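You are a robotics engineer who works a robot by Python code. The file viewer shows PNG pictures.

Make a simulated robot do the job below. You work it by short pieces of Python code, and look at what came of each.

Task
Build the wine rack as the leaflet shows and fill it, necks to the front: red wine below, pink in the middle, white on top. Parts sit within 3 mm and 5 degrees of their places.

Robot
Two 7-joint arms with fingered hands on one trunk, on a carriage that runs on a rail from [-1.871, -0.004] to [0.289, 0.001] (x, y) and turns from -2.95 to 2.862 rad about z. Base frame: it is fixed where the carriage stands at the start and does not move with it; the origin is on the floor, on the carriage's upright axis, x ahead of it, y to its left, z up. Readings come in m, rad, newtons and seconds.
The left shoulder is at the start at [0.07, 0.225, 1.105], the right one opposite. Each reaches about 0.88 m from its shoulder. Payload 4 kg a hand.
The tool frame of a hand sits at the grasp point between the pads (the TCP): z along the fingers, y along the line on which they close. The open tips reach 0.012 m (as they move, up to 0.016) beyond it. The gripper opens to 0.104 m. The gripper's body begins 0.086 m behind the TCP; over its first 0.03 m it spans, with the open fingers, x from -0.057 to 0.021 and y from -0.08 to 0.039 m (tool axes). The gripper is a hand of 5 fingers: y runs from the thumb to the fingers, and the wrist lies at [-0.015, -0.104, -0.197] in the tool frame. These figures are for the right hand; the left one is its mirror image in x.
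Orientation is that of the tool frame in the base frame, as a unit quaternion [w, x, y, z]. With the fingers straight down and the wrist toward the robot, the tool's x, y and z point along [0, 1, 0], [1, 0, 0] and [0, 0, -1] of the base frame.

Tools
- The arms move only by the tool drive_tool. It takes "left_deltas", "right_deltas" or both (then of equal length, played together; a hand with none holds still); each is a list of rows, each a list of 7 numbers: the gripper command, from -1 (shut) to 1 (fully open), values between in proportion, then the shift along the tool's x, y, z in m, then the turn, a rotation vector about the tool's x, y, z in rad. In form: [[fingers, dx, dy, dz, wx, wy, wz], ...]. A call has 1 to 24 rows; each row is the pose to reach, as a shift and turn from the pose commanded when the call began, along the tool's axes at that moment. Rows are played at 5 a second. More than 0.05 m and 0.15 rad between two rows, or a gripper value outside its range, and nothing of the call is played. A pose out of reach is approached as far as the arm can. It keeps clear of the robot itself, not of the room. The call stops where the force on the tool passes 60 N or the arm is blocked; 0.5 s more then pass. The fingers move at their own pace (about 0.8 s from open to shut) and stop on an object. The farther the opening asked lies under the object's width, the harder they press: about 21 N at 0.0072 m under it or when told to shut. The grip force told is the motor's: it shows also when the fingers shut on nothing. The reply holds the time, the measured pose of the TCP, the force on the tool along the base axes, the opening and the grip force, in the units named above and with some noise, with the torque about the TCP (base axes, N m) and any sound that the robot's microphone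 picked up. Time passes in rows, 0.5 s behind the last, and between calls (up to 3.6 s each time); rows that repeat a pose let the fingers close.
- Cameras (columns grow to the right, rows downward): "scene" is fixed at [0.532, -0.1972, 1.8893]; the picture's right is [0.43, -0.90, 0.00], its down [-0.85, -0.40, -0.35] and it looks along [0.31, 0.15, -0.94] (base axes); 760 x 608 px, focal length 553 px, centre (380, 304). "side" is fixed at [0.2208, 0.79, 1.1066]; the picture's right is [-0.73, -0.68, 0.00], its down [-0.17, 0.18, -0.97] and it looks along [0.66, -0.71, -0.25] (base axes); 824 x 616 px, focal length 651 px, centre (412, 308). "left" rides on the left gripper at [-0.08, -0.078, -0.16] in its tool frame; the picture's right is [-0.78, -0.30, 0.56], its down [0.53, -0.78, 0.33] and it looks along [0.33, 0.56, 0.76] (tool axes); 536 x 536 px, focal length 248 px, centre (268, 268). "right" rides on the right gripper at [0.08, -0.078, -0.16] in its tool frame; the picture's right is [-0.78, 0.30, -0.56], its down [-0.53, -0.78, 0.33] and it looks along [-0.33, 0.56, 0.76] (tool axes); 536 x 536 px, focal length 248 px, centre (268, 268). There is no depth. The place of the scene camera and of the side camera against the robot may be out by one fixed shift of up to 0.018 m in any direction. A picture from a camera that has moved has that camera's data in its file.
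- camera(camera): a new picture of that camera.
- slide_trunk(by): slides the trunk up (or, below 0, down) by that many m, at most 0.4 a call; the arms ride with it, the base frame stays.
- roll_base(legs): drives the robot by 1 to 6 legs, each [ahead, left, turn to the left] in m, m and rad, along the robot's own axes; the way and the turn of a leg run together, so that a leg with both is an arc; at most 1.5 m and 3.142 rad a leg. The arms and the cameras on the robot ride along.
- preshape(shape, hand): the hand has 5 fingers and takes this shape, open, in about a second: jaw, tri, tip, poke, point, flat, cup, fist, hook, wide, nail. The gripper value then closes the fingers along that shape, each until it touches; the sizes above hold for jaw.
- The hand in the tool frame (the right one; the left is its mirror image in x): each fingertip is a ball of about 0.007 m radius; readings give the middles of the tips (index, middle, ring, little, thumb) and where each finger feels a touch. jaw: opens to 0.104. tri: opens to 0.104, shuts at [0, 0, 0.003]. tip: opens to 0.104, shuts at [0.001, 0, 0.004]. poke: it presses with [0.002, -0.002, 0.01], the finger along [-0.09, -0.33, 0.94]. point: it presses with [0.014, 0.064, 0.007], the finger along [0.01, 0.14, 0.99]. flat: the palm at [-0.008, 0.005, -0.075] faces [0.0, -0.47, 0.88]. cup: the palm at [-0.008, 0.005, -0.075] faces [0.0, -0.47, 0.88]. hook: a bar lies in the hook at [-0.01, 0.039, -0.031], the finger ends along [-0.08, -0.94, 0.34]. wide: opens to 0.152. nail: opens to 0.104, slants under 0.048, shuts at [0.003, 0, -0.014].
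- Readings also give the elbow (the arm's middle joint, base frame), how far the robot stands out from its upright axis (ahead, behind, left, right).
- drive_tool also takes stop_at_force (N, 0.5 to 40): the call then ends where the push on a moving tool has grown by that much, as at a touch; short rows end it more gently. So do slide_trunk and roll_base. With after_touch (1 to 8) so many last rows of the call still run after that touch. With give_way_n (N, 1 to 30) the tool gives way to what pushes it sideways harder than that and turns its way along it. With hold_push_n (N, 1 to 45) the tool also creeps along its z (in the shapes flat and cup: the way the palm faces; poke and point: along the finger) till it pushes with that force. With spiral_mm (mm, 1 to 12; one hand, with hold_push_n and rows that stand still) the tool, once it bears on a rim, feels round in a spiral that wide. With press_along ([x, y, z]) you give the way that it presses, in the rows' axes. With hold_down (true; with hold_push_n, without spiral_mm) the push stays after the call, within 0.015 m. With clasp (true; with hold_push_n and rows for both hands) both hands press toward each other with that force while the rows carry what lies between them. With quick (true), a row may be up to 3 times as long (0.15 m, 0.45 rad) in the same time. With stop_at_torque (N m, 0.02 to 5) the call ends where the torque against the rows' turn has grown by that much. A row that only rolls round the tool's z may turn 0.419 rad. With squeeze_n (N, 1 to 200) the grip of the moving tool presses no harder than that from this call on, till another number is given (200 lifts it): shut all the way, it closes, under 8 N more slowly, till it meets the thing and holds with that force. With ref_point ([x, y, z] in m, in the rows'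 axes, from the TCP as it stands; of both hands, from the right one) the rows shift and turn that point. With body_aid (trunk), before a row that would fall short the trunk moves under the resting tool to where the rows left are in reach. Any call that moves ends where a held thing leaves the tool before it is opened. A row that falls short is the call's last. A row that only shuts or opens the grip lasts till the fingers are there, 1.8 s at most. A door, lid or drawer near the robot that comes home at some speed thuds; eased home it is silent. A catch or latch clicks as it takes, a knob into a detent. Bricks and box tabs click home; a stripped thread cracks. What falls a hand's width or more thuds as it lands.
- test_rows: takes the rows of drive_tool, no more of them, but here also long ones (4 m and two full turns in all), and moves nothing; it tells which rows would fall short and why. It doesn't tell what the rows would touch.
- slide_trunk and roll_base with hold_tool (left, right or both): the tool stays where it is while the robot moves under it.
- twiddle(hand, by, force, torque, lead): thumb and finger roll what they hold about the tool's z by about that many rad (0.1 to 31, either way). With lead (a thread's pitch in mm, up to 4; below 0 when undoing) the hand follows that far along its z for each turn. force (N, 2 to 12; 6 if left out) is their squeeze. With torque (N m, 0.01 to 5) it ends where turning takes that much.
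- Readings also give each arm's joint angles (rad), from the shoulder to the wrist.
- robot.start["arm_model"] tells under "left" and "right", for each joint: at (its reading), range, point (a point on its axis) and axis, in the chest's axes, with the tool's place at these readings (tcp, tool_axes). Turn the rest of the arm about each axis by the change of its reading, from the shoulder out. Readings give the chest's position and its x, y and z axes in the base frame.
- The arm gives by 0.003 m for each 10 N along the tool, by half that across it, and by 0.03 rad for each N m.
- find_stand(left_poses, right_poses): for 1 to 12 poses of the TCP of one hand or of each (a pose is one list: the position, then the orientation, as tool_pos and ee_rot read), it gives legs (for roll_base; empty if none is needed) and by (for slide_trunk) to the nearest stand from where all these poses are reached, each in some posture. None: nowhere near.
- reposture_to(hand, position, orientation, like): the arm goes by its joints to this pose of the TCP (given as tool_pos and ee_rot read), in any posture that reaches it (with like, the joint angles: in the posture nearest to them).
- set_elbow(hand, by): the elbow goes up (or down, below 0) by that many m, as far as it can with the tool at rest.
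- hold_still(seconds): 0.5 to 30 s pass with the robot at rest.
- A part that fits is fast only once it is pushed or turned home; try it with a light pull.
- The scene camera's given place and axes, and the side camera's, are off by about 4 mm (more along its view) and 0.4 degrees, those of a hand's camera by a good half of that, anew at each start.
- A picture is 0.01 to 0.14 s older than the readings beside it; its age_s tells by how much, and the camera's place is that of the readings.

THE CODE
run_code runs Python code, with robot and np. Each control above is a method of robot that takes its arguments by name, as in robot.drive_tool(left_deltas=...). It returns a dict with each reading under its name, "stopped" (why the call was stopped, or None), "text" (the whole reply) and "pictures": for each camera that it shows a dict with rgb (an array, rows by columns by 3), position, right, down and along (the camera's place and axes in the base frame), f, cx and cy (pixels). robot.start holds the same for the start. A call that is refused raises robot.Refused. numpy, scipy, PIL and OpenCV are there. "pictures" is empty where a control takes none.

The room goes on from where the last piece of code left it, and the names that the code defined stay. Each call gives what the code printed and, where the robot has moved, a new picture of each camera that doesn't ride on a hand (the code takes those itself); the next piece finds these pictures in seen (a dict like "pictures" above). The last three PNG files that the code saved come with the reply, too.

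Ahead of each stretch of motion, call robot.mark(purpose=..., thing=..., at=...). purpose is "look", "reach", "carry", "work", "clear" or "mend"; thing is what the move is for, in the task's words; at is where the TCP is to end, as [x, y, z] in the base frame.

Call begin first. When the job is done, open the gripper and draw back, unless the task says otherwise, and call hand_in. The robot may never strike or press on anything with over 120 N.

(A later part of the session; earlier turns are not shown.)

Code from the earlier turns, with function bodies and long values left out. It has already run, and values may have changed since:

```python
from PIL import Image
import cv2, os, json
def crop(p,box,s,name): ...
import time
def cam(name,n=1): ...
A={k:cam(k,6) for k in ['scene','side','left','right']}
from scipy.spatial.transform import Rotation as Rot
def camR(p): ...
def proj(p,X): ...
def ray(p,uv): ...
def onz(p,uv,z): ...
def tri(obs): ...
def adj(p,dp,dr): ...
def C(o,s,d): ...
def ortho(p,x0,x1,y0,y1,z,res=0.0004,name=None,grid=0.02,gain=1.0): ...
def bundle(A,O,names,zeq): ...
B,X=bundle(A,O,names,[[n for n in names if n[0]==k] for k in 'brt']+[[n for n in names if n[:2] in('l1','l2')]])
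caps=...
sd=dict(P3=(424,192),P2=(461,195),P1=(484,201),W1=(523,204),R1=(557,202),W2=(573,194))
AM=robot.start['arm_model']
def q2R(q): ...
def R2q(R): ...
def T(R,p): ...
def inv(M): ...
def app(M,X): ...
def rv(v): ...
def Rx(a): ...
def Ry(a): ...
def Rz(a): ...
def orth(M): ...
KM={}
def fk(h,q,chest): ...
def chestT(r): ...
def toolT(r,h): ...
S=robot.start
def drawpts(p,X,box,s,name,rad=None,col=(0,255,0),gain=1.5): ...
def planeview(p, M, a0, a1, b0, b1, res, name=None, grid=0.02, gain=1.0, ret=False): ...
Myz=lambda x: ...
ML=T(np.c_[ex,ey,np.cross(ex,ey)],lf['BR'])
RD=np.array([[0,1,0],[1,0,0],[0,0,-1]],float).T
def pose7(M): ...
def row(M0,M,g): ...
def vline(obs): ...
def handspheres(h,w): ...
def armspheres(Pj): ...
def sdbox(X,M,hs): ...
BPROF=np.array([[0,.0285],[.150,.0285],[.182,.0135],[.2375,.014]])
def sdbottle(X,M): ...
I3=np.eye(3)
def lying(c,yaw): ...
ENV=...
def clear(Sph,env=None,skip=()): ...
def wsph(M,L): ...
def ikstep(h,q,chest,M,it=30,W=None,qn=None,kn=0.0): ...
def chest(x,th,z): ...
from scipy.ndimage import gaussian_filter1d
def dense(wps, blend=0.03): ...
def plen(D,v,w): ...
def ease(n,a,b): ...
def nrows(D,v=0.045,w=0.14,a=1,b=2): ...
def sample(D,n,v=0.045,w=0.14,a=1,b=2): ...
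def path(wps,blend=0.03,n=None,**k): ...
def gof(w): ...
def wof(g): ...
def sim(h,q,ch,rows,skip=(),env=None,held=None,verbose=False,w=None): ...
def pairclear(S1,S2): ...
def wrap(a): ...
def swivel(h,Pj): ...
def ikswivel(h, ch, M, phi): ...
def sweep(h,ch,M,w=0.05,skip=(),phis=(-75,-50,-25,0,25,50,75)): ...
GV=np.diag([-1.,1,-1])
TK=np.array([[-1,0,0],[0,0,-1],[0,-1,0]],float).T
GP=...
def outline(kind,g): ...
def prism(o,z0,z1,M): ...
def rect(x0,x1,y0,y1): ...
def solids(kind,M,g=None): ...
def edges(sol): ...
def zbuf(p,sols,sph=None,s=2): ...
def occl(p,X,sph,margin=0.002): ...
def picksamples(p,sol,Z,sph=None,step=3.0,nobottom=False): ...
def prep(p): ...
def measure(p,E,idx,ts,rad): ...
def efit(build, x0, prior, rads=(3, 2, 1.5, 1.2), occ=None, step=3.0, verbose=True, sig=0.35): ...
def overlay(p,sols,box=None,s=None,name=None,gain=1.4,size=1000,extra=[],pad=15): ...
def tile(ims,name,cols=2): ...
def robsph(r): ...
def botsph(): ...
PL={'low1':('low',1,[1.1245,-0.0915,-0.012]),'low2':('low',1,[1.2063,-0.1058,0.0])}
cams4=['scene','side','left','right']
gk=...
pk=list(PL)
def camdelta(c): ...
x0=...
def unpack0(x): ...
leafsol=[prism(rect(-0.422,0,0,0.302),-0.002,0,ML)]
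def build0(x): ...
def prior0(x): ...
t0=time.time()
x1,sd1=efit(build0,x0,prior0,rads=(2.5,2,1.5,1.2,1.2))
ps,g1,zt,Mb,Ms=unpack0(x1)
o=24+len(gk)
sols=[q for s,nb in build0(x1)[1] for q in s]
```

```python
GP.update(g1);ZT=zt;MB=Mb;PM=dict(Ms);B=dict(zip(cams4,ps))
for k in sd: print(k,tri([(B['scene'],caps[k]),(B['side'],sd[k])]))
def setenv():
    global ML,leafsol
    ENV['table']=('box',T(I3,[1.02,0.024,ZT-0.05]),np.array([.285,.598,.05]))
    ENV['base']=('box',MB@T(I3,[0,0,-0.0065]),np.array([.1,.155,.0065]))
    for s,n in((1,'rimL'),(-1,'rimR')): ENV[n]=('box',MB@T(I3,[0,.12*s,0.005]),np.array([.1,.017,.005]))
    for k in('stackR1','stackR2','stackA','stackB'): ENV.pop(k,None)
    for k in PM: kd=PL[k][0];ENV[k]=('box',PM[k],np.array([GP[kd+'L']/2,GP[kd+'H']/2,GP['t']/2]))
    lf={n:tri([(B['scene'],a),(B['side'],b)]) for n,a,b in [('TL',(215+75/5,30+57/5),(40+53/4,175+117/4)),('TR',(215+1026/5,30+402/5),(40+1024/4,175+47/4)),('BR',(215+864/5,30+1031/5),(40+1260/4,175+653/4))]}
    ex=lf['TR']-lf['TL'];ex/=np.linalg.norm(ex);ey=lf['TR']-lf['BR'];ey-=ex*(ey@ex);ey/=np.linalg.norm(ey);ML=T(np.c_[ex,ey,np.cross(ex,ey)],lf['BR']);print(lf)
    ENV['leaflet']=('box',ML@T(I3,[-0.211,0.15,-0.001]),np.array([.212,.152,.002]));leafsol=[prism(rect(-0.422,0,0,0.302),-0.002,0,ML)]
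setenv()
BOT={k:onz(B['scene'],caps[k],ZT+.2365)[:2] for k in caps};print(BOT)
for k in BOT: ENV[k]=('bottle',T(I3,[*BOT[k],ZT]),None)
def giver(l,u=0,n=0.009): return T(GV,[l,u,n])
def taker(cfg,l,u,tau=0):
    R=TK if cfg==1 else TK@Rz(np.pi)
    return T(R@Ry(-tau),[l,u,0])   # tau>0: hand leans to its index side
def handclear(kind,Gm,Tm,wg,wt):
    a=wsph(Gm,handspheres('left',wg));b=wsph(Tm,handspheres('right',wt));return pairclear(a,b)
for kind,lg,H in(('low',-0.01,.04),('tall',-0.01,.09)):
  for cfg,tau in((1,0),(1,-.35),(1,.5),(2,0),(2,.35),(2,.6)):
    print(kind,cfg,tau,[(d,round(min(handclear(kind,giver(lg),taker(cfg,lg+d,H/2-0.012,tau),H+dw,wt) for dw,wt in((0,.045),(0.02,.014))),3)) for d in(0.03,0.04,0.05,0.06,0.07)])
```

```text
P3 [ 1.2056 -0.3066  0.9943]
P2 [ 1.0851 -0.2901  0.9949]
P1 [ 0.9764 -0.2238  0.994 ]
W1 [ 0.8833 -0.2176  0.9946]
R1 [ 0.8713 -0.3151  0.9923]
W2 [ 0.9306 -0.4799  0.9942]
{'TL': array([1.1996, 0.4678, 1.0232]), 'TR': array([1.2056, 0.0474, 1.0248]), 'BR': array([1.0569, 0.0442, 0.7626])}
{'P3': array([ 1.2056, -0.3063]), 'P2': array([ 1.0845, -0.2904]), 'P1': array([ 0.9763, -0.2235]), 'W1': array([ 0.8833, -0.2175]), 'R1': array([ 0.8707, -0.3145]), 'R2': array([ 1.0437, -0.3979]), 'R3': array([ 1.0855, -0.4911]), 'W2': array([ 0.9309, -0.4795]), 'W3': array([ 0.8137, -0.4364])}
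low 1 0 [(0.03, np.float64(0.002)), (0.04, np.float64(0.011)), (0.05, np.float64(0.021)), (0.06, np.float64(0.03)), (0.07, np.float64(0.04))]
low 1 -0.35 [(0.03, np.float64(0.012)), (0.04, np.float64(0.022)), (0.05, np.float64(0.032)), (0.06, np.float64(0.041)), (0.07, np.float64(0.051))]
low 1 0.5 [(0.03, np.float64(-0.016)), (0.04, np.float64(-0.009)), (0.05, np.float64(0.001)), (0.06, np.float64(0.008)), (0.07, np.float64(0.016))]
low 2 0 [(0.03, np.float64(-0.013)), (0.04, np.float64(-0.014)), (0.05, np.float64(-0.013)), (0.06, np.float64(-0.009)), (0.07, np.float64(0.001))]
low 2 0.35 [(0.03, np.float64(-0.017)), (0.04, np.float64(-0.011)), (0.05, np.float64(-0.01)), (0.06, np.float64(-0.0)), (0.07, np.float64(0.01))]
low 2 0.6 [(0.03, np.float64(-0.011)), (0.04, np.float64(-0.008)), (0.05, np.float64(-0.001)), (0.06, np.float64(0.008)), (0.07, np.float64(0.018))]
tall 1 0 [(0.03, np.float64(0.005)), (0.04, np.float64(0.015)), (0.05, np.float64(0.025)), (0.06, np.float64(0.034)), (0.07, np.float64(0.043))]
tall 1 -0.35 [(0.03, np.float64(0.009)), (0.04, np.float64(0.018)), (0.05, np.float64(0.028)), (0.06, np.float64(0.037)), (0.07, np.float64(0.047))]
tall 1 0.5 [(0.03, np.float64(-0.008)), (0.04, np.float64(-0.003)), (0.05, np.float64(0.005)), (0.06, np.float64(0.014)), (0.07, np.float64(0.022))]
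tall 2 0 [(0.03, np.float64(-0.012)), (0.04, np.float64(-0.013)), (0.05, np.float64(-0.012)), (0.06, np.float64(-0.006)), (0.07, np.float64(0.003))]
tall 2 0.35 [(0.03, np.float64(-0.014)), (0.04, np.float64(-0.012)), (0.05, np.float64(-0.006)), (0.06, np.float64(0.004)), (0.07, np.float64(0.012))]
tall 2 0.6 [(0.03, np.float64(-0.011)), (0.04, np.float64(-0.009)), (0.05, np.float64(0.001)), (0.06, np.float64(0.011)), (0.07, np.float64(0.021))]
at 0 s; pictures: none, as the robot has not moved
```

```python
UP=np.array([[0,-1,0],[0,0,1],[-1,0,0.]]).T   # upright, long side along y, face to the robot
def hand_pose(x,y,z,psi,a): return T(Rz(psi)@Ry(np.pi/2-a)@UP,[x,y,z])
def slot(kind,side,tier,Mb=None,flip=False):
    Mb=MB if Mb is None else Mb;pitch=GP['tallH']+GP['railH']-4*GP['nd'];z0=GP['lowH']-2*GP['nd']
    if kind=='rail': return Mb@T(UP,[side*GP['sx'],0,z0+GP['railH']/2+pitch*tier])
    z=GP['lowH']/2 if kind=='low' else z0+GP['railH']-2*GP['nd']+GP['tallH']/2+pitch*tier
    return Mb@T(Rz(-np.pi/2 if flip else np.pi/2)@UP,[0,side*GP['sy'],z])
def qsol(h,ch,M,phi,neg=True):
    for s in ikswivel(h,ch,M,np.radians(phi)):
        if (s[5]<0)==neg and s[0]>-0.6 and abs(s[2])<2.4: return s
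def marg(h,q): return -1 if q is None else float(np.minimum(q-KM[h]['rng'][:,0],KM[h]['rng'][:,1]-q).min())
def show(h,ch,M,phis=(-45,-20,0,20,45)):
    print(h,M[:3,3],' '.join('%d:%s'%(p,'--' if qsol(h,ch,M,p) is None else '%.2f'%marg(h,qsol(h,ch,M,p))) for p in phis),[np.round(qsol(h,ch,M,p),2) for p in (0,) if qsol(h,ch,M,p) is not None])
for th in(-0.5,-0.3,0):
    ch=chest(.289,th,1.105);print('theta',th)
    show('right',ch,slot('low',-1,0,flip=True)@taker(1,0.03,0.01,-0.35))
    show('right',ch,slot('low',1,0)@taker(1,0.03,0.01,0))
    for H in[(0.85,-0.05,1.05,-0.3,1.4),(0.85,-0.05,1.05,-0.8,1.4),(0.85,0.0,1.0,0,1.57),(0.8,-0.1,1.08,-0.5,1.57)]:
        print(H);show('left',ch,hand_pose(*H)@giver(-0.01));show('right',ch,hand_pose(*H)@taker(1,0.03,0.01,-0.35))
```

```text
theta -0.5
right [ 0.867  -0.1245  0.8011] -45:0.01 -20:0.05 0:0.05 20:-- 45:-- [array([ 1.37, -0.35, -1.74,  1.03,  0.83, -1.74,  2.6 ])]
right [0.9258 0.1168 0.8011] -45:-- -20:-- 0:-- 20:-- 45:-- []
(0.85, -0.05, 1.05, -0.3, 1.4)
left [ 0.8445 -0.0378  1.0515] -45:0.05 -20:0.05 0:0.05 20:0.05 45:-- [array([ 1.15,  1.08, -1.66,  2.47, -0.95, -1.68,  1.66])]
right [ 0.8428 -0.0792  1.0599] -45:0.18 -20:0.33 0:0.40 20:0.41 45:0.34 [array([ 1.79, -0.  , -1.39,  1.37,  1.4 , -1.34,  1.36])]
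(0.85, -0.05, 1.05, -0.8, 1.4)
left [ 0.851  -0.0367  1.0515] -45:0.14 -20:0.14 0:0.14 20:-- 45:-- [array([ 0.32,  1.37, -0.73,  2.37, -1.23, -0.86,  2.27])]
right [ 0.8297 -0.0721  1.0599] -45:-- -20:0.17 0:0.31 20:0.33 45:0.27 [array([ 1.79, -0.09, -1.36,  1.43,  1.22, -1.63,  1.94])]
(0.85, 0.0, 1.0, 0, 1.57)
left [0.841 0.01  1.   ] -45:0.23 -20:0.23 0:0.00 20:-- 45:-- [array([ 0.98,  0.97, -1.74,  2.28, -1.3 , -2.01,  1.56])]
right [ 0.85 -0.03  1.01] -45:0.18 -20:0.32 0:0.37 20:0.36 45:0.28 [array([ 1.7 , -0.03, -1.46,  1.43,  1.28, -1.08,  1.18])]
(0.8, -0.1, 1.08, -0.5, 1.57)
left [ 0.7969 -0.0869  1.08  ] -45:0.05 -20:0.05 0:0.05 20:0.05 45:-- [array([ 1.2 ,  0.98, -1.75,  2.46, -1.15, -1.62,  1.7 ])]
right [ 0.7856 -0.1263  1.09  ] -45:-- -20:0.25 0:0.49 20:0.61 45:0.54 [array([ 1.82,  0.18, -1.33,  1.76,  1.2 , -1.52,  1.7 ])]
theta -0.3
right [ 0.867  -0.1245  0.8011] -45:-- -20:0.04 0:0.17 20:0.15 45:0.08 [array([ 1.39, -0.08, -1.72,  1.28,  0.85, -1.83,  2.74])]
right [0.9258 0.1168 0.8011] -45:-- -20:-- 0:-- 20:-- 45:-- []
(0.85, -0.05, 1.05, -0.3, 1.4)
left [ 0.8445 -0.0378  1.0515] -45:0.19 -20:0.19 0:0.19 20:0.15 45:-- [array([ 1.3 ,  0.81, -1.75,  2.32, -0.87, -1.63,  1.7 ])]
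right [ 0.8428 -0.0792  1.0599] -45:0.12 -20:0.38 0:0.62 20:0.67 45:0.45 [array([ 1.8 ,  0.27, -1.42,  1.58,  1.39, -1.38,  1.49])]
(0.85, -0.05, 1.05, -0.8, 1.4)
left [ 0.851  -0.0367  1.0515] -45:0.27 -20:0.27 0:0.27 20:0.27 45:-- [array([ 1.13,  1.13, -1.51,  2.24, -1.17, -0.87,  2.27])]
right [ 0.8297 -0.0721  1.0599] -45:-- -20:0.07 0:0.31 20:0.56 45:0.48 [array([ 1.8 ,  0.15, -1.38,  1.63,  1.24, -1.7 ,  2.06])]
(0.85, 0.0, 1.0, 0, 1.57)
left [0.841 0.01  1.   ] -45:0.36 -20:0.35 0:0.05 20:-- 45:-- [array([ 1.15,  0.72, -1.85,  2.15, -1.19, -1.96,  1.61])]
right [ 0.85 -0.03  1.01] -45:0.38 -20:0.57 0:0.63 20:0.62 45:0.43 [array([ 1.7 ,  0.23, -1.47,  1.64,  1.22, -1.14,  1.32])]
(0.8, -0.1, 1.08, -0.5, 1.57)
left [ 0.7969 -0.0869  1.08  ] -45:0.19 -20:0.19 0:0.19 20:0.17 45:-- [array([ 1.31,  0.72, -1.79,  2.32, -1.07, -1.56,  1.76])]
right [ 0.7856 -0.1263  1.09  ] -45:-- -20:0.15 0:0.42 20:0.59 45:0.47 [array([ 1.84,  0.42, -1.35,  1.92,  1.23, -1.59,  1.81])]
theta 0
right [ 0.867  -0.1245  0.8011] -45:-- -20:-- 0:0.06 20:-- 45:-- [array([ 1.38,  0.34, -1.69,  1.6 ,  0.9 , -1.95,  2.93])]
right [0.9258 0.1168 0.8011] -45:0.27 -20:0.33 0:0.34 20:0.32 45:-- [array([ 1.41, -0.06, -1.63,  0.66,  2.07, -1.02, -1.05])]
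(0.85, -0.05, 1.05, -0.3, 1.4)
left [ 0.8445 -0.0378  1.0515] -45:0.42 -20:0.42 0:0.42 20:0.31 45:0.12 [array([ 1.37,  0.44, -1.78,  2.1 , -0.81, -1.49,  1.79])]
right [ 0.8428 -0.0792  1.0599] -45:-- -20:0.28 0:0.56 20:0.66 45:0.20 [array([ 1.86,  0.68, -1.47,  1.86,  1.4 , -1.45,  1.64])]
(0.85, -0.05, 1.05, -0.8, 1.4)
left [ 0.851  -0.0367  1.0515] -45:0.51 -20:0.51 0:0.51 20:0.47 45:-- [array([ 1.33,  0.7 , -1.68,  2.01, -1.17, -0.82,  2.37])]
right [ 0.8297 -0.0721  1.0599] -45:-- -20:-- 0:0.21 20:0.50 45:0.35 [array([ 1.83,  0.54, -1.41,  1.89,  1.3 , -1.79,  2.22])]
(0.85, 0.0, 1.0, 0, 1.57)
left [0.841 0.01  1.   ] -45:0.57 -20:0.45 0:0.18 20:-- 45:-- [array([ 1.23,  0.37, -1.89,  1.94, -1.08, -1.83,  1.73])]
right [ 0.85 -0.03  1.01] -45:0.24 -20:0.52 0:0.59 20:0.59 45:0.22 [array([ 1.73,  0.64, -1.5 ,  1.92,  1.18, -1.22,  1.48])]
(0.8, -0.1, 1.08, -0.5, 1.57)
left [ 0.7969 -0.0869  1.08  ] -45:0.42 -20:0.42 0:0.42 20:0.32 45:0.07 [array([ 1.36,  0.38, -1.8 ,  2.1 , -1.02, -1.43,  1.88])]
right [ 0.7856 -0.1263  1.09  ] -45:-- -20:0.03 0:0.33 20:0.36 45:0.19 [array([ 1.93,  0.8 , -1.4 ,  2.16,  1.3 , -1.68,  1.93])]
at 0 s; pictures: none, as the robot has not moved
```

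```python
for kind,lg,H in(('low',0.028,.04),('tall',0.028,.09)):
  for cfg,tau in((1,0),(1,.35),(1,.6)):
    print(kind,cfg,tau,[(d,round(float(min(handclear(kind,giver(lg),taker(cfg,lg-d,H/2-0.012,tau),H+dw,wt) for dw,wt in((0,.045),(0.02,.014)))),3)) for d in(0.05,0.06,0.07,0.08)])
for kind,u in(('low',0.01),('tall',0.033)):
 for tau in(0,0.2,0.35,0.5,0.65):
    print(kind,tau,[(l,)+tuple('%.3f %s %d'%clear(wsph(slot(kind,-1,0)@taker(1,l,u,tau),handspheres('right',0.04)),skip=('rimR','base')) for _ in[0]) for l in(0.03,0.0,-0.02,-0.04)])
for th in(-0.5,-0.25,0):
    show('right',chest(.289,th,1.105),slot('low',-1,0)@taker(1,-0.04,0.01,0.5))
    sweep('right',chest(.289,th,1.105),slot('low',-1,0)@taker(1,-0.04,0.01,0.5),phis=(-40,0,40))
```

```text
low 1 0 [(0.05, -0.009), (0.06, -0.0), (0.07, 0.008), (0.08, 0.01)]
low 1 0.35 [(0.05, -0.002), (0.06, 0.005), (0.07, 0.006), (0.08, 0.011)]
low 1 0.6 [(0.05, 0.001), (0.06, 0.006), (0.07, 0.011), (0.08, 0.018)]
tall 1 0 [(0.05, -0.008), (0.06, 0.0), (0.07, 0.009), (0.08, 0.016)]
tall 1 0.35 [(0.05, -0.004), (0.06, 0.005), (0.07, 0.012), (0.08, 0.016)]
tall 1 0.6 [(0.05, -0.001), (0.06, 0.007), (0.07, 0.015), (0.08, 0.022)]
low 0 [(0.03, '-0.035 P1 64'), (0.0, '-0.038 W1 64'), (-0.02, '-0.053 W1 64'), (-0.04, '-0.052 W1 64')]
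low 0.2 [(0.03, '-0.046 W1 64'), (0.0, '-0.053 W1 64'), (-0.02, '-0.037 W1 64'), (-0.04, '-0.017 W1 64')]
low 0.35 [(0.03, '-0.055 W1 64'), (0.0, '-0.028 W1 64'), (-0.02, '-0.009 W1 64'), (-0.04, '0.007 W1 62')]
low 0.5 [(0.03, '-0.030 W1 64'), (0.0, '-0.010 W1 62'), (-0.02, '0.004 W1 62'), (-0.04, '0.021 W1 62')]
low 0.65 [(0.03, '-0.020 W1 62'), (0.0, '0.001 W1 62'), (-0.02, '0.018 W1 62'), (-0.04, '0.026 table 0')]
tall 0 [(0.03, '0.018 P1 62'), (0.0, '0.013 W1 62'), (-0.02, '0.007 W1 62'), (-0.04, '0.007 W1 62')]
tall 0.2 [(0.03, '0.014 W1 62'), (0.0, '0.007 W1 62'), (-0.02, '0.009 W1 62'), (-0.04, '0.017 W1 62')]
tall 0.35 [(0.03, '0.006 W1 62'), (0.0, '0.006 W1 62'), (-0.02, '0.015 W1 62'), (-0.04, '0.027 W1 62')]
tall 0.5 [(0.03, '-0.000 W1 62'), (0.0, '0.010 W1 62'), (-0.02, '0.023 W1 62'), (-0.04, '0.034 W1 40')]
tall 0.65 [(0.03, '-0.001 W1 62'), (0.0, '0.018 W1 62'), (-0.02, '0.030 W1 42'), (-0.04, '0.034 W1 40')]
right [ 0.857  -0.1246  0.8011] -45:0.44 -20:0.53 0:0.54 20:0.49 45:-- [array([ 1.39,  0.14, -1.68,  1.31,  1.8 , -0.66, -1.26])]
right hand (0.010254310512296735, 'rimR', 0)
   -40 0.099 R1 [ 0.98  0.06 -1.07  1.31] [[-1.88, 1.09, 1.86], [1.26, -1.09, -1.29]] 0.0002
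   0 0.093 R1 [ 1.39  0.14 -1.68  1.31] [[-1.34, 0.66, 1.88], [1.8, -0.66, -1.26]] 0.0002
   40 0.092 R1 [ 1.76 -0.02 -2.27  1.31] [[-0.21, 0.34, 1.23]] 0.0002
right [ 0.857  -0.1246  0.8011] -45:0.73 -20:0.89 0:0.91 20:0.54 45:-- [array([ 1.36,  0.51, -1.65,  1.59,  1.58, -0.62, -1.01])]
right hand (0.010254310512296735, 'rimR', 0)
   -40 0.091 R1 [ 0.85  0.37 -0.91  1.59] [[-1.97, 1.12, 2.01], [1.18, -1.12, -1.13]] 0.0001
   0 0.069 wallR [ 1.36  0.51 -1.65  1.59] [[-1.57, 0.62, 2.13], [1.58, -0.62, -1.01]] 0.0002
   40 0.083 R1 [ 1.84  0.31 -2.35  1.59] [[-0.35, 0.17, 1.37], [2.79, -0.17, -1.77]] 0.0002
right [ 0.857  -0.1246  0.8011] -45:0.69 -20:0.69 0:0.69 20:0.47 45:-- [array([ 1.28,  0.89, -1.57,  1.83,  1.4 , -0.61, -0.83])]
right hand (0.010254310512296735, 'rimR', 0)
   -40 0.086 R1 [ 0.62  0.64 -0.64  1.83] [[-2.02, 1.15, 2.1], [1.13, -1.15, -1.05]] 0.0001
   0 0.046 wallR [ 1.28  0.89 -1.57  1.83] [[-1.74, 0.61, 2.32], [1.4, -0.61, -0.83]] 0.0002
   40 0.076 R1 [ 1.94  0.64 -2.5   1.83] [[-0.95, 0.05, 1.93], [2.19, -0.05, -1.21]] 0.0002
at 0 s; pictures: none, as the robot has not moved
```

```python
def hand_pose(x,y,z,psi,a,rho=0): return T(Rz(psi)@Ry(np.pi/2-a)@Rx(rho)@UP,[x,y,z])
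def body(h,ch,M,q,w=0.05): return np.r_[wsph(M,handspheres(h,w)),armspheres(fk(h,q,ch)[1])]
for th in(-0.25,0):
  ch=chest(.289,th,1.105);print('theta',th)
  for H in[(0.83,-0.03,1.03,-0.2,1.57,0),(0.83,-0.03,1.03,-0.2,1.57,0.4),(0.83,-0.03,1.03,0,1.57,0.55),(0.83,-0.05,1.03,0.2,1.57,0.55)]:
        Gm=hand_pose(*H)@giver(0.03);Tm=hand_pose(*H)@taker(1,-0.045,0.008,0.55);print(H);show('left',ch,Gm);show('right',ch,Tm)
        ql=qsol('left',ch,Gm,-20);qr=qsol('right',ch,Tm,0)
        if ql is not None and qr is not None:
            bl=body('left',ch,Gm,ql,.04);br=body('right',ch,Tm,qr);print('  pair %.3f arms %.3f'%(pairclear(bl,br),pairclear(bl[60:],br[50:])),clear(bl),clear(br))
```

```text
theta -0.25
(0.83, -0.03, 1.03, -0.2, 1.57, 0)
left [ 0.8152 -0.0576  1.03  ] -45:0.35 -20:0.35 0:0.15 20:-- 45:-- [array([ 1.25,  0.56, -1.88,  2.16, -1.12, -1.85,  1.64])]
right [0.8389 0.0141 1.038 ] -45:-- -20:-- 0:-- 20:0.02 45:-- []
(0.83, -0.03, 1.03, -0.2, 1.57, 0.4)
left [ 0.8157 -0.0553  1.0183] -45:0.28 -20:0.28 0:0.28 20:0.19 45:-- [array([ 1.22,  0.71, -1.84,  2.23, -1.15, -1.54,  1.36])]
right [0.8376 0.0076 1.0549] -45:-- -20:0.02 0:0.20 20:0.28 45:0.23 [array([ 1.79, -0.13, -1.37,  1.36,  1.08, -1.81,  1.28])]
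  pair 0.022 arms 0.129 (0.08096143889865783, 'r1_3', 73) (0.17604767078862069, 'W1', 30)
(0.83, -0.03, 1.03, 0, 1.57, 0.55)
left [ 0.821  -0.0556  1.0143] -45:0.30 -20:0.30 0:0.30 20:0.07 45:-- [array([ 1.25,  0.61, -1.87,  2.21, -1.03, -1.68,  1.1 ])]
right [0.83   0.0042 1.0603] -45:0.00 -20:0.21 0:0.42 20:0.45 45:0.38 [array([ 1.8 ,  0.03, -1.37,  1.53,  1.18, -1.58,  1.23])]
  pair 0.022 arms 0.129 (0.07315329277964895, 'r1_3', 73) (0.17553490898778493, 'W1', 30)
(0.83, -0.05, 1.03, 0.2, 1.57, 0.55)
left [ 0.8262 -0.0769  1.0143] -45:0.43 -20:0.36 0:0.09 20:-- 45:-- [array([ 1.29,  0.4 , -1.87,  2.08, -0.94, -1.91,  0.97])]
right [ 0.8232 -0.0165  1.0603] -45:0.07 -20:0.32 0:0.54 20:0.56 45:0.48 [array([ 1.8 ,  0.14, -1.38,  1.62,  1.25, -1.46,  1.04])]
  pair 0.022 arms 0.129 (0.06473868015374408, 'r1_3', 73) (0.1633548128556122, 'W1', 30)
theta 0
(0.83, -0.03, 1.03, -0.2, 1.57, 0)
left [ 0.8152 -0.0576  1.03  ] -45:0.53 -20:0.53 0:0.28 20:0.04 45:-- [array([ 1.29,  0.28, -1.89,  1.99, -1.04, -1.73,  1.74])]
right [0.8389 0.0141 1.038 ] -45:-- -20:-- 0:-- 20:0.05 45:0.27 []
(0.83, -0.03, 1.03, -0.2, 1.57, 0.4)
left [ 0.8157 -0.0553  1.0183] -45:0.46 -20:0.46 0:0.46 20:0.32 45:-- [array([ 1.28,  0.42, -1.87,  2.05, -1.09, -1.43,  1.46])]
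right [0.8376 0.0076 1.0549] -45:-- -20:-- 0:0.09 20:0.34 45:0.50 [array([ 1.79,  0.18, -1.39,  1.61,  1.13, -1.91,  1.43])]
  pair 0.022 arms 0.129 (0.10887705459769818, 'r1_3', 73) (0.17604767078862069, 'W1', 30)
(0.83, -0.03, 1.03, 0, 1.57, 0.55)
left [ 0.821  -0.0556  1.0143] -45:0.48 -20:0.48 0:0.46 20:0.22 45:-- [array([ 1.3 ,  0.33, -1.87,  2.03, -0.97, -1.55,  1.19])]
right [0.83   0.0042 1.0603] -45:-- -20:0.09 0:0.33 20:0.60 45:0.46 [array([ 1.81,  0.34, -1.39,  1.76,  1.2 , -1.68,  1.37])]
  pair 0.022 arms 0.129 (0.10225456159982178, 'r1_3', 73) (0.17512559238736997, 'W3', 73)
(0.83, -0.05, 1.03, 0.2, 1.57, 0.55)
left [ 0.8262 -0.0769  1.0143] -45:0.55 -20:0.48 0:0.24 20:0.04 45:-- [array([ 1.31,  0.14, -1.88,  1.9 , -0.87, -1.77,  1.06])]
right [ 0.8232 -0.0165  1.0603] -45:-- -20:0.21 0:0.47 20:0.67 45:0.40 [array([ 1.82,  0.46, -1.4 ,  1.84,  1.27, -1.54,  1.18])]
  pair 0.022 arms 0.129 (0.0943953190715915, 'r1_3', 73) (0.1633548128556122, 'W1', 30)
at 0 s; pictures: none, as the robot has not moved
```

```python
LAST=dict(S);CMD={h:toolT(S,h) for h in KM};GR={'left':1.0,'right':1.0};LOG=[]
for h in KM: CMD[h]=T(RD,np.array(AM[h]['tcp'])+[0,0,1.1052])
def Q(h): return np.array(LAST[h+'_joint angles'])
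def CH(): return chestT(LAST)
def TCP(h): return toolT(LAST,h)
def perr(M0,M1): return np.r_[(M1[:3,3]-M0[:3,3])*1000,Rot.from_matrix(M1[:3,:3]@M0[:3,:3].T).as_rotvec()*1000]
def report(r,hands=('left','right')):
    print('t',r.get('t'),'stopped:',r['stopped'],'| base',r.get('robot x, y, heading'),'z',r['chest position'][2])
    known=set(S.keys())
    for k in r:
        if k not in known: print('  *',k,':',r[k])
    for h in hands:
        Pj=fk(h,Q(h),CH())[1]
        print(' ',h,r[h+'_tool_pos'],'err',np.round(perr(CMD[h],TCP(h)),1),'F',r[h+'_ft_force'],'Tq',r[h+'_wrist_torque'],'open',r[h+'_opening'],'grip',r[h+'_grip_force'],'\n     q',np.round(Q(h),2),'elb',r[h+'_elbow'],'sw %.0f'%np.degrees(swivel(h,Pj)))
def upd(r):
    global LAST
    LAST={**{k:v for k,v in LAST.items() if k in S},**r};LOG.append({k:v for k,v in r.items() if k!='pictures'})
def deltas(h,rows): return [row(CMD[h],M,g) for M,g in rows]
def drive(left=None,right=None,quiet=False,**kw):
    a={};n=max(len(x) for x in(left,right) if x);rr={}
    for h,x in(('left',left),('right',right)):
        if x: rr[h]=x+[x[-1]]*(n-len(x));a[h+'_deltas']=deltas(h,rr[h])
    r=robot.drive_tool(**a,**kw);upd(r)
    for h in rr:
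        GR[h]=rr[h][-1][1];CMD[h]=rr[h][-1][0]
        if r['stopped'] or any(k in kw for k in('give_way_n','hold_push_n')): CMD[h]=TCP(h)
    if not quiet: report(r,tuple(rr))
    return r
def test(left=None,right=None):
    a={};n=max(len(x) for x in(left,right) if x)
    for h,x in(('left',left),('right',right)):
        if x: a[h+'_deltas']=deltas(h,x+[x[-1]]*(n-len(x)))
    r=robot.test_rows(**a);print('test:',[l for l in r['text'].split('\n') if 'fingertips' not in l]);return r
def go(h,*wps,**k): return path([(CMD[h],GR[h])]+list(wps),**k)
def up(M,dz): return T(M[:3,:3],M[:3,3]+[0,0,dz])
def sh(M,d): return T(M[:3,:3],M[:3,3]+d)
def back(M,d): return M@T(I3,[0,0,-d])
def mark(p,thing,M): robot.mark(purpose=p,thing=thing,at=[float(v) for v in (M[:3,3] if np.ndim(M)==2 else M)])
H1=hand_pose(0.83,-0.05,1.0,0.05,1.57,0.6);ch1=chest(.289,-0.1,1.105)
Tw=back(H1@taker(1,-0.045,0.008,0.55),0.07);Rw=chest(0,0,1.105)@inv(ch1)@Tw;print(Rw)
for p in(-30,-15,0,15,30):
    q=qsol('right',chest(0,0,1.105),Rw,p)
    if q is not None: e=fk('right',q,chest(0,0,1.105))[1][3];print(p,q,e,np.hypot(*e[:2]))
Lw=T(Rz(0.9)@RD,[0.55,0.53,1.07])
rows=go('left',(Lw,gof(0.066)));o=sim('left',Q('left'),CH(),rows);test(left=rows)
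ql=o[-1][0]
for th in(0,-.3,-.6,-.9):
    ch=chest(.289,th,1.105);F=fk('left',ql,ch)[0];print(th,F[:3,3],clear(body('left',ch,F,ql)))
G2=PM['low2']@giver(0.03)
rows=path([(F,gof(.066)),(sh(G2,[-0.03,0.02,0.2]),gof(.066)),(up(G2,0.06),gof(.066))],blend=0.08);o=sim('left',ql,ch,rows)
```

```text
[[-0.1492  0.9888 -0.0083  0.5391]
 [ 0.9875  0.1494  0.0493  0.0331]
 [ 0.05   -0.0008 -0.9987  1.1019]
 [ 0.      0.      0.      1.    ]]
-30 [ 1.5239  0.1474 -0.9049  1.6814  0.9214 -1.9468  1.0458] [ 0.4088 -0.2584  1.1014] 0.48366973407954694
-15 [ 1.6874  0.248  -1.1183  1.6814  1.1217 -1.7758  1.1548] [ 0.4007 -0.2901  1.1525] 0.49471630804802935
0 [ 1.8731  0.3107 -1.3509  1.6814  1.2985 -1.5883  1.2257] [ 0.3834 -0.3094  1.2073] 0.49271973269578645
15 [ 2.0715  0.3293 -1.5947  1.6814  1.4643 -1.3915  1.2634] [ 0.3581 -0.3151  1.2621] 0.47702779832312003
30 [ 2.2685  0.3019 -1.8373  1.6814  1.6319 -1.1913  1.268 ] [ 0.3265 -0.3068  1.3132] 0.4480276873652296
left n 10 err 0.0000 lim -0.00 | hand 0.210 green s0 r9 | arm 0.377 green s4 r1 | q [ 1.24  1.1  -0.59  1.58  0.73 -1.93  0.9 ] elb [0.23 0.52 1.07]
test: ['every row is in reach']
0 [0.8398 0.5318 1.0694] (0.16667219272041053, 'green', 20)
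-0.3 [0.9721 0.3453 1.0694] (0.18370565752136664, 'leaflet', 0)
-0.6 [1.0433 0.1281 1.0694] (0.12193820128373933, 'leaflet', 0)
-0.9 [ 1.0472 -0.1005  1.0694] (0.12560017550075467, 'P1', 40)
left n 9 err 0.0000 lim 0.13 | hand 0.040 P2 s68 r8 | arm 0.099 P1 s9 r8 | q [ 1.1   0.82 -0.7   0.75  0.57 -1.17  0.73] elb [0.84 0.06 1.01]
at 0 s; pictures: scene, side
```

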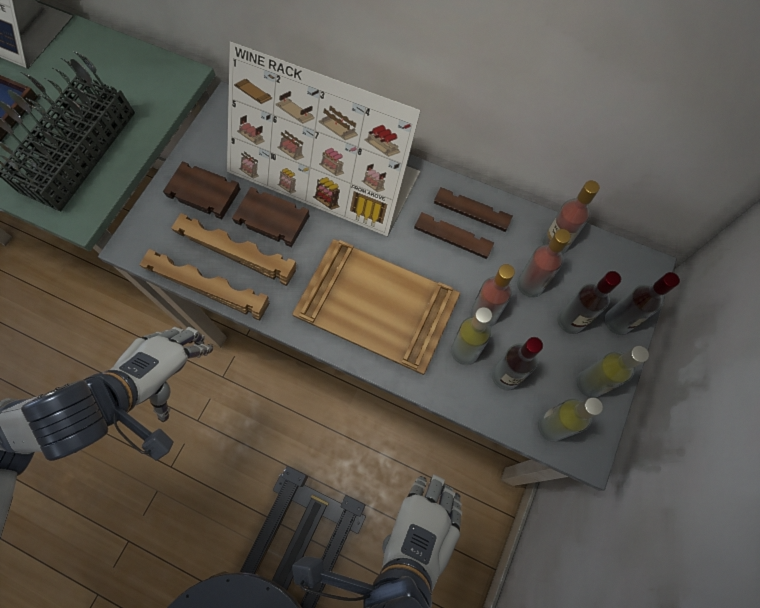

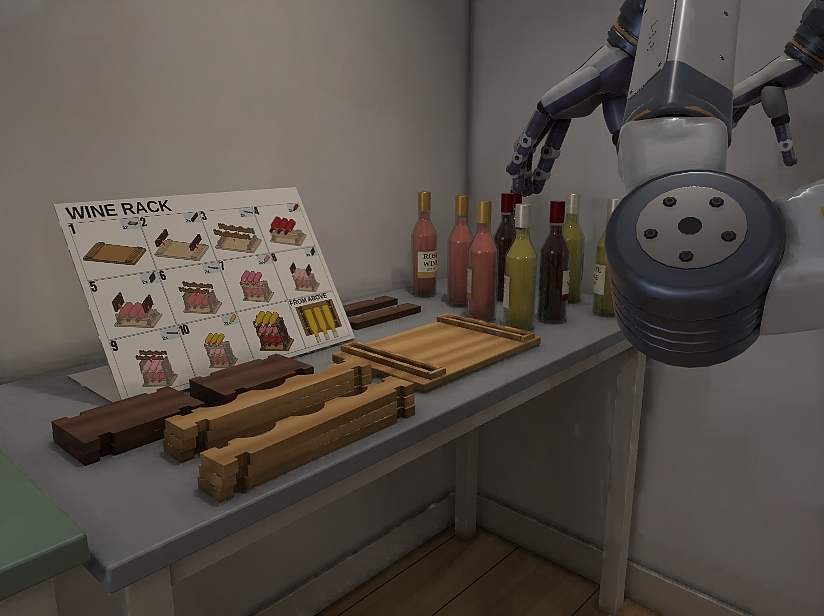

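```python
mark('reach','low side board',G2)
rows=go('left',(Lw,gof(0.066)))
r=drive(left=rows);print(r['text'])
```

```text
t 2.5 stopped: None | base [0.0014, -0.0016, -0.002] z 1.1059
  * left joints allow a turn about the tool's z of : [2.269, -1.571]
  left [0.5485, 0.5309, 1.069] err [-1.5  0.9 -1.  -1.3 -3.8  4.5] F [0.5, 0.4, 0.2] Tq [0.02, -0.02, -0.01] open 0.0654 grip 0.1 
     q [ 1.46  1.2  -0.92  1.58  0.9  -1.83  1.01] elb [0.2075, 0.5341, 1.1029] sw -25
t: 2.5
left_tool_pos: [0.5485, 0.5309, 1.069]
left_ee_rot: [0.002, 0.327, 0.945, 0.0]
left_ft_force: [0.5, 0.4, 0.2]
left_wrist_torque: [0.02, -0.02, -0.01]
left_opening: 0.0654
left_grip_force: 0.1
left_shape: jaw
left_fingertips: [[-0.0062, 0.0399, 0.0038], [0.011, 0.0403, 0.0038], [0.027, 0.0406, -0.0004], [0.0431, 0.0436, -0.0124], [0.0003, -0.0397, 0.0034]]
left_joint angles: [1.457, 1.201, -0.92, 1.585, 0.897, -1.827, 1.007]
left_elbow: [0.2075, 0.5341, 1.1029]
right_tool_pos: [0.5211, -0.2324, 1.0831]
right_ee_rot: [-0.001, 0.707, 0.707, 0.0]
right_ft_force: [-1.0, 0.3, -0.3]
right_wrist_torque: [-0.01, 0.0, 0.0]
right_opening: 0.1034
right_grip_force: 0.0
right_shape: jaw
right_fingertips: [[0.0059, 0.0579, 0.0028], [-0.0111, 0.0593, 0.0036], [-0.0283, 0.0591, 0.0003], [-0.0426, 0.0568, -0.0189], [-0.0003, -0.0595, 0.0026]]
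right_joint angles: [1.45, 0.878, -0.829, 2.009, -1.957, 1.847, -2.244]
right_elbow: [0.2977, -0.4787, 1.0894]
left joints allow a turn about the tool's z of: [2.269, -1.571]
trunk travel left (down, up): [-0.6, 0.34]
robot x, y, heading: [0.0014, -0.0016, -0.002]
stands out: [0.598, 2.091, 0.605, 0.557]
chest position: [-0.0008, -0.0007, 1.1059]
chest axes: [[1.0, 0.0, 0.0], [0.0, 1.0, 0.0], [0.0, 0.0, 1.0]]
at 2 s; pictures: scene, side
```

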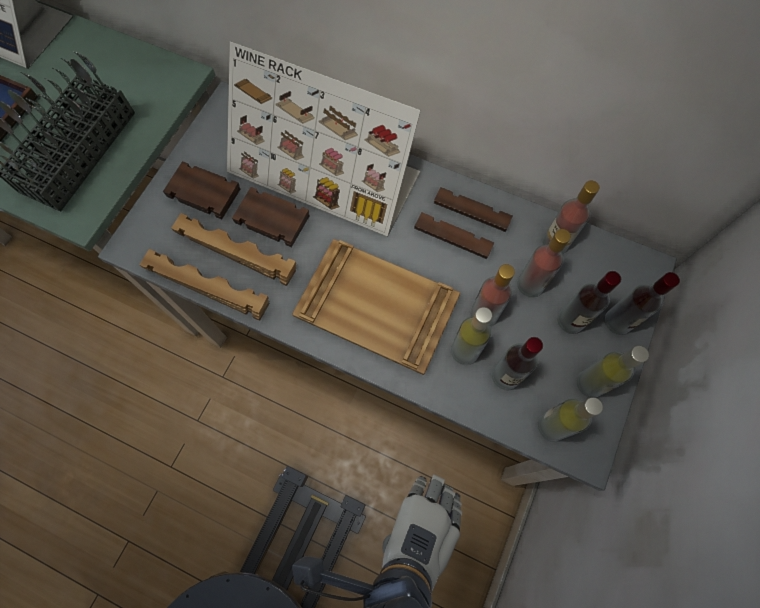

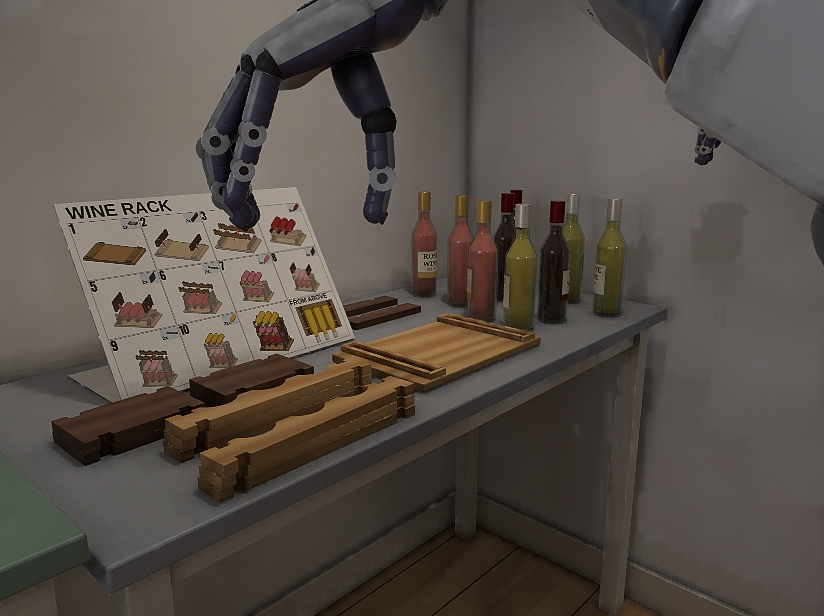

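```python
def snap(names,n=2):
    out={}
    for c in names:
        p=cam(c,n);p['state']=dict(LAST);p['name']=c;p.pop('r');out[c]=p
    return out
S1=snap(['side','left'])
def cal(p):
    c=p['name']
    if c in('scene','side'): q=adj(p,CAL[c][:3],CAL[c][3:])
    else:
        R=camR(p).T;q=adj(p,R@CAL[c][:3],R@CAL[c][3:])
    q['sph']=np.r_[robsph(p['state']),botsph()] if any(v[0]=='bottle' for v in ENV.values()) else robsph(p['state']);return q
CAL={c:x1[6*i:6*i+6].copy() for i,c in enumerate(cams4)}
for c in('left','right'): R=camR(A[c]);CAL[c]=np.r_[R@CAL[c][:3],R@CAL[c][3:]]
for c in cams4: A[c]['name']=c;A[c]['state']=S
p=cal(S1['side']);Hs=wsph(TCP('left'),handspheres('left',LAST['left_opening']));Xt=app(TCP('left'),np.array(LAST['left_fingertips']))
drawpts(p,Xt,(170,0,470,250),4,'a.png',rad=[.007]*5,gain=2.5)
Image.fromarray(S1['left']['rgb']).resize((1072,1072),Image.LANCZOS).save('b.png')
qr=qsol('right',chest(0,0,1.105),Rw,10)
mark('reach','low side board (right hand, to take it over)',Tw)
try:
    r=robot.reposture_to(hand='right',position=pose7(Rw)[:3],orientation=pose7(Rw)[3:],like=[float(v) for v in qr]);upd(r);CMD['right']=Rw;report(r)
except robot.Refused as e: print('refused',e)
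```

```text
t 7.4 stopped: None | base [0.0014, -0.0016, -0.002] z 1.1028
  left [0.548, 0.5309, 1.0697] err [-2.   0.9 -0.3  0.6 -4.4  2.6] F [0.3, 0.2, -0.6] Tq [0.02, -0.03, -0.02] open 0.0654 grip 0.1 
     q [ 1.47  1.2  -0.94  1.58  0.9  -1.83  1.01] elb [0.2075, 0.5341, 1.1029] sw -25
  right [0.5405, 0.0332, 1.1026] err [ 1.4  0.1  0.7  5.6 -2.6 -2.8] F [-0.1, 0.1, 0.5] Tq [-0.03, -0.01, 0.01] open 0.1035 grip 0.0 
     q [ 1.97  0.32 -1.47  1.68  1.38 -1.49  1.25] elb [0.3738, -0.3113, 1.2328] sw 7
at 7 s; pictures: scene, side, a.png, b.png
```

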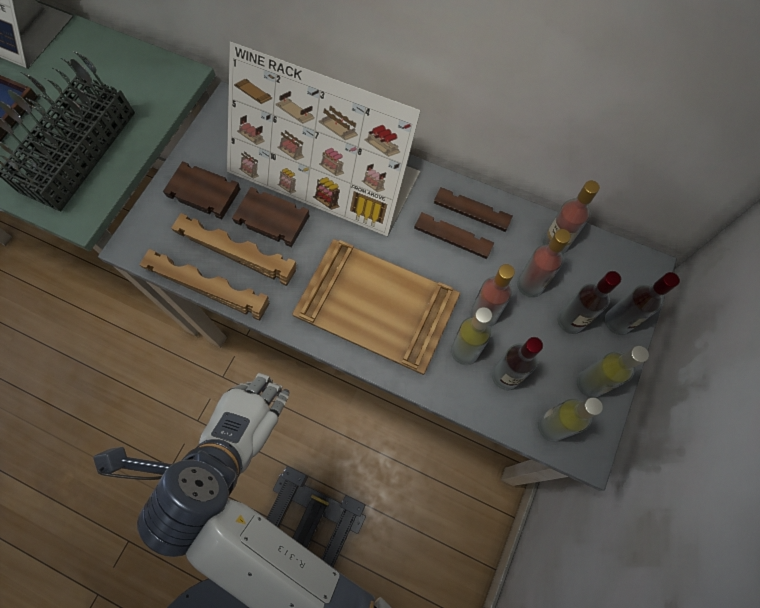

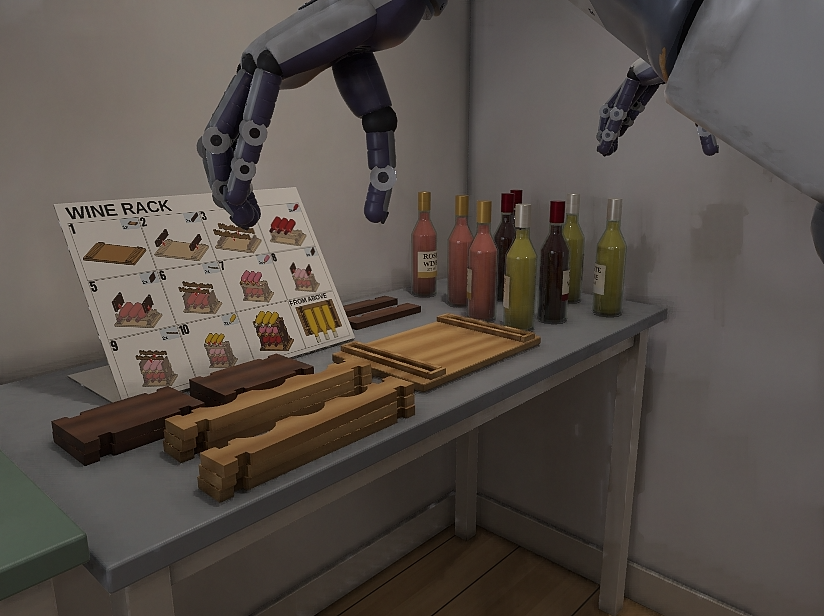

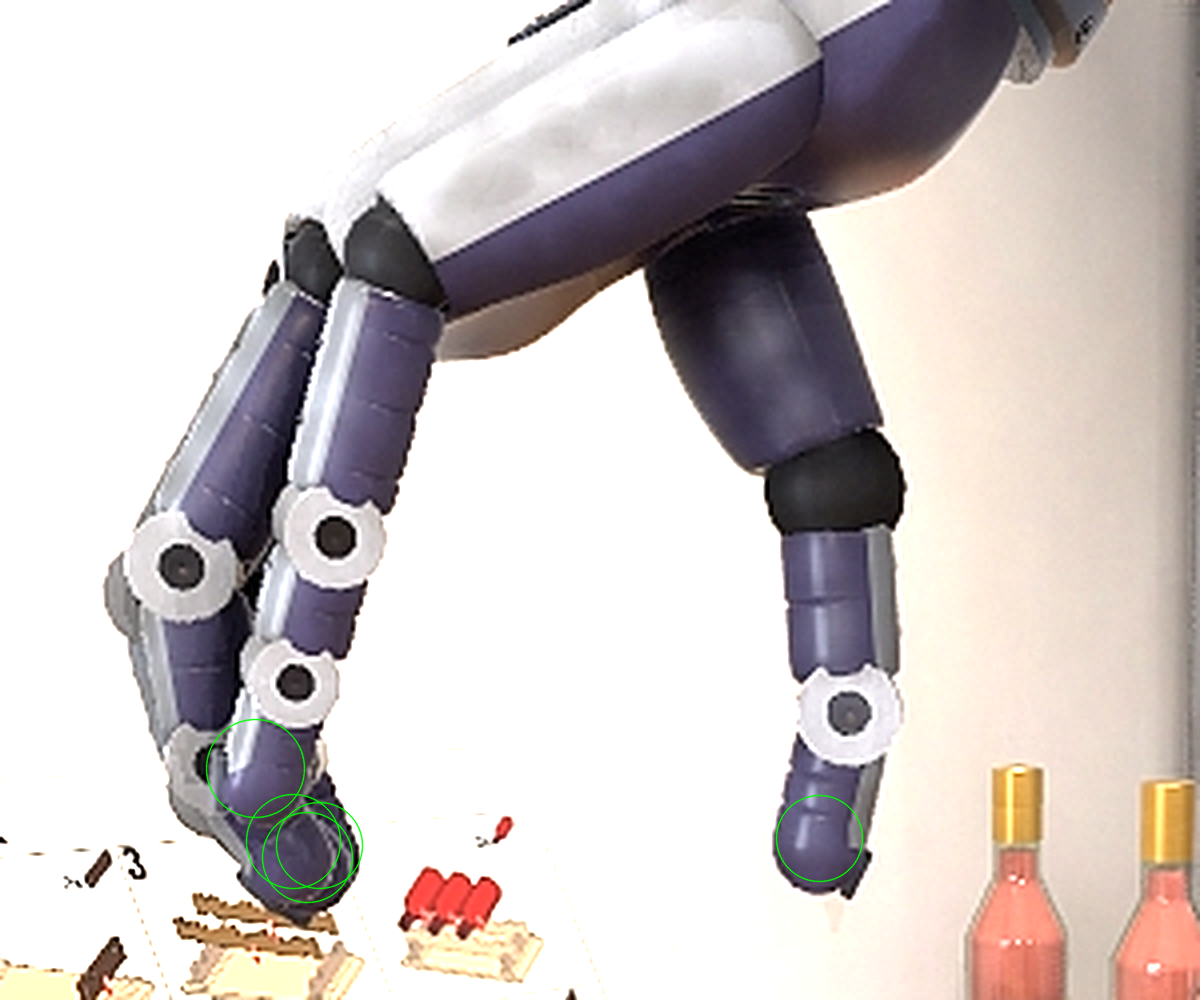

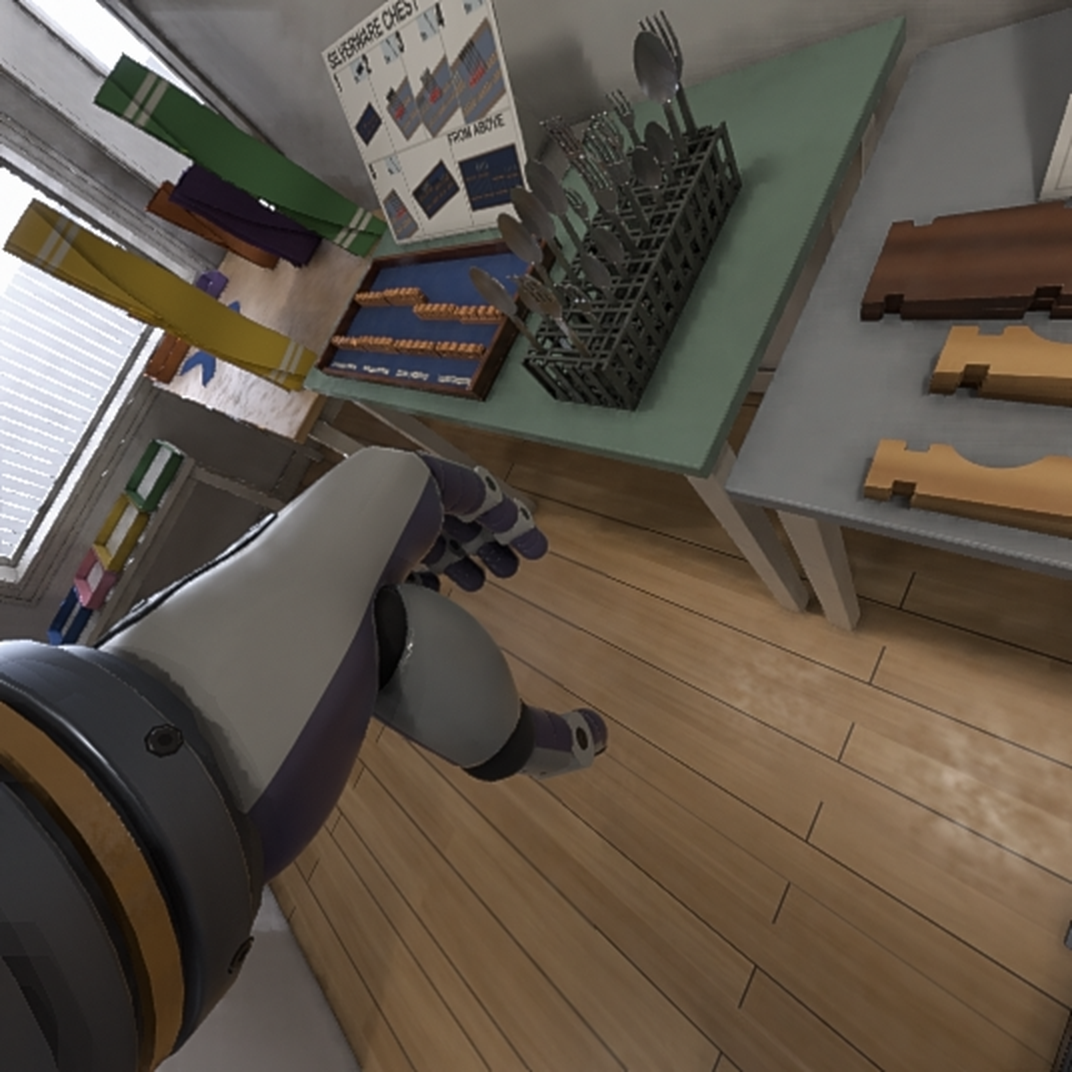

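```python
S2=snap(['right'])
def base_move(legs=None,by=None,hold=None,**kw):
    old={h:inv(TCP(h))@CMD[h] for h in KM};a=dict(kw)
    if hold: a['hold_tool']=hold
    r=robot.roll_base(legs=legs,**a) if legs is not None else robot.slide_trunk(by=by,**a);upd(r)
    for h in KM: CMD[h]=TCP(h)@old[h]
    report(r);return r
mark('reach','low side board',G2)
r=base_move([[0.2875,0.0,0.0],[0,0,-0.9]])
```

```text
t 11.9 stopped: None | base [0.2892, 0.0003, -0.91] z 1.1045
  left [1.044, -0.1075, 1.0717] err [-0.5  2.1 -0.3 -3.1 -3.2  2.6] F [0.4, 0.5, 0.7] Tq [0.01, -0.02, 0.0] open 0.0654 grip 0.1 
     q [ 1.48  1.2  -0.94  1.58  0.9  -1.83  1.  ] elb [0.8406, 0.1648, 1.1007] sw -25
  right [0.6463, -0.4054, 1.103] err [ 1.  -1.   0.7  1.3 -6.  -2.8] F [0.7, 0.5, 0.9] Tq [-0.02, 0.0, -0.01] open 0.1035 grip 0.0 
     q [ 1.97  0.32 -1.47  1.68  1.38 -1.49  1.25] elb [0.2688, -0.4881, 1.2361] sw 7
at 12 s; pictures: scene, side
```

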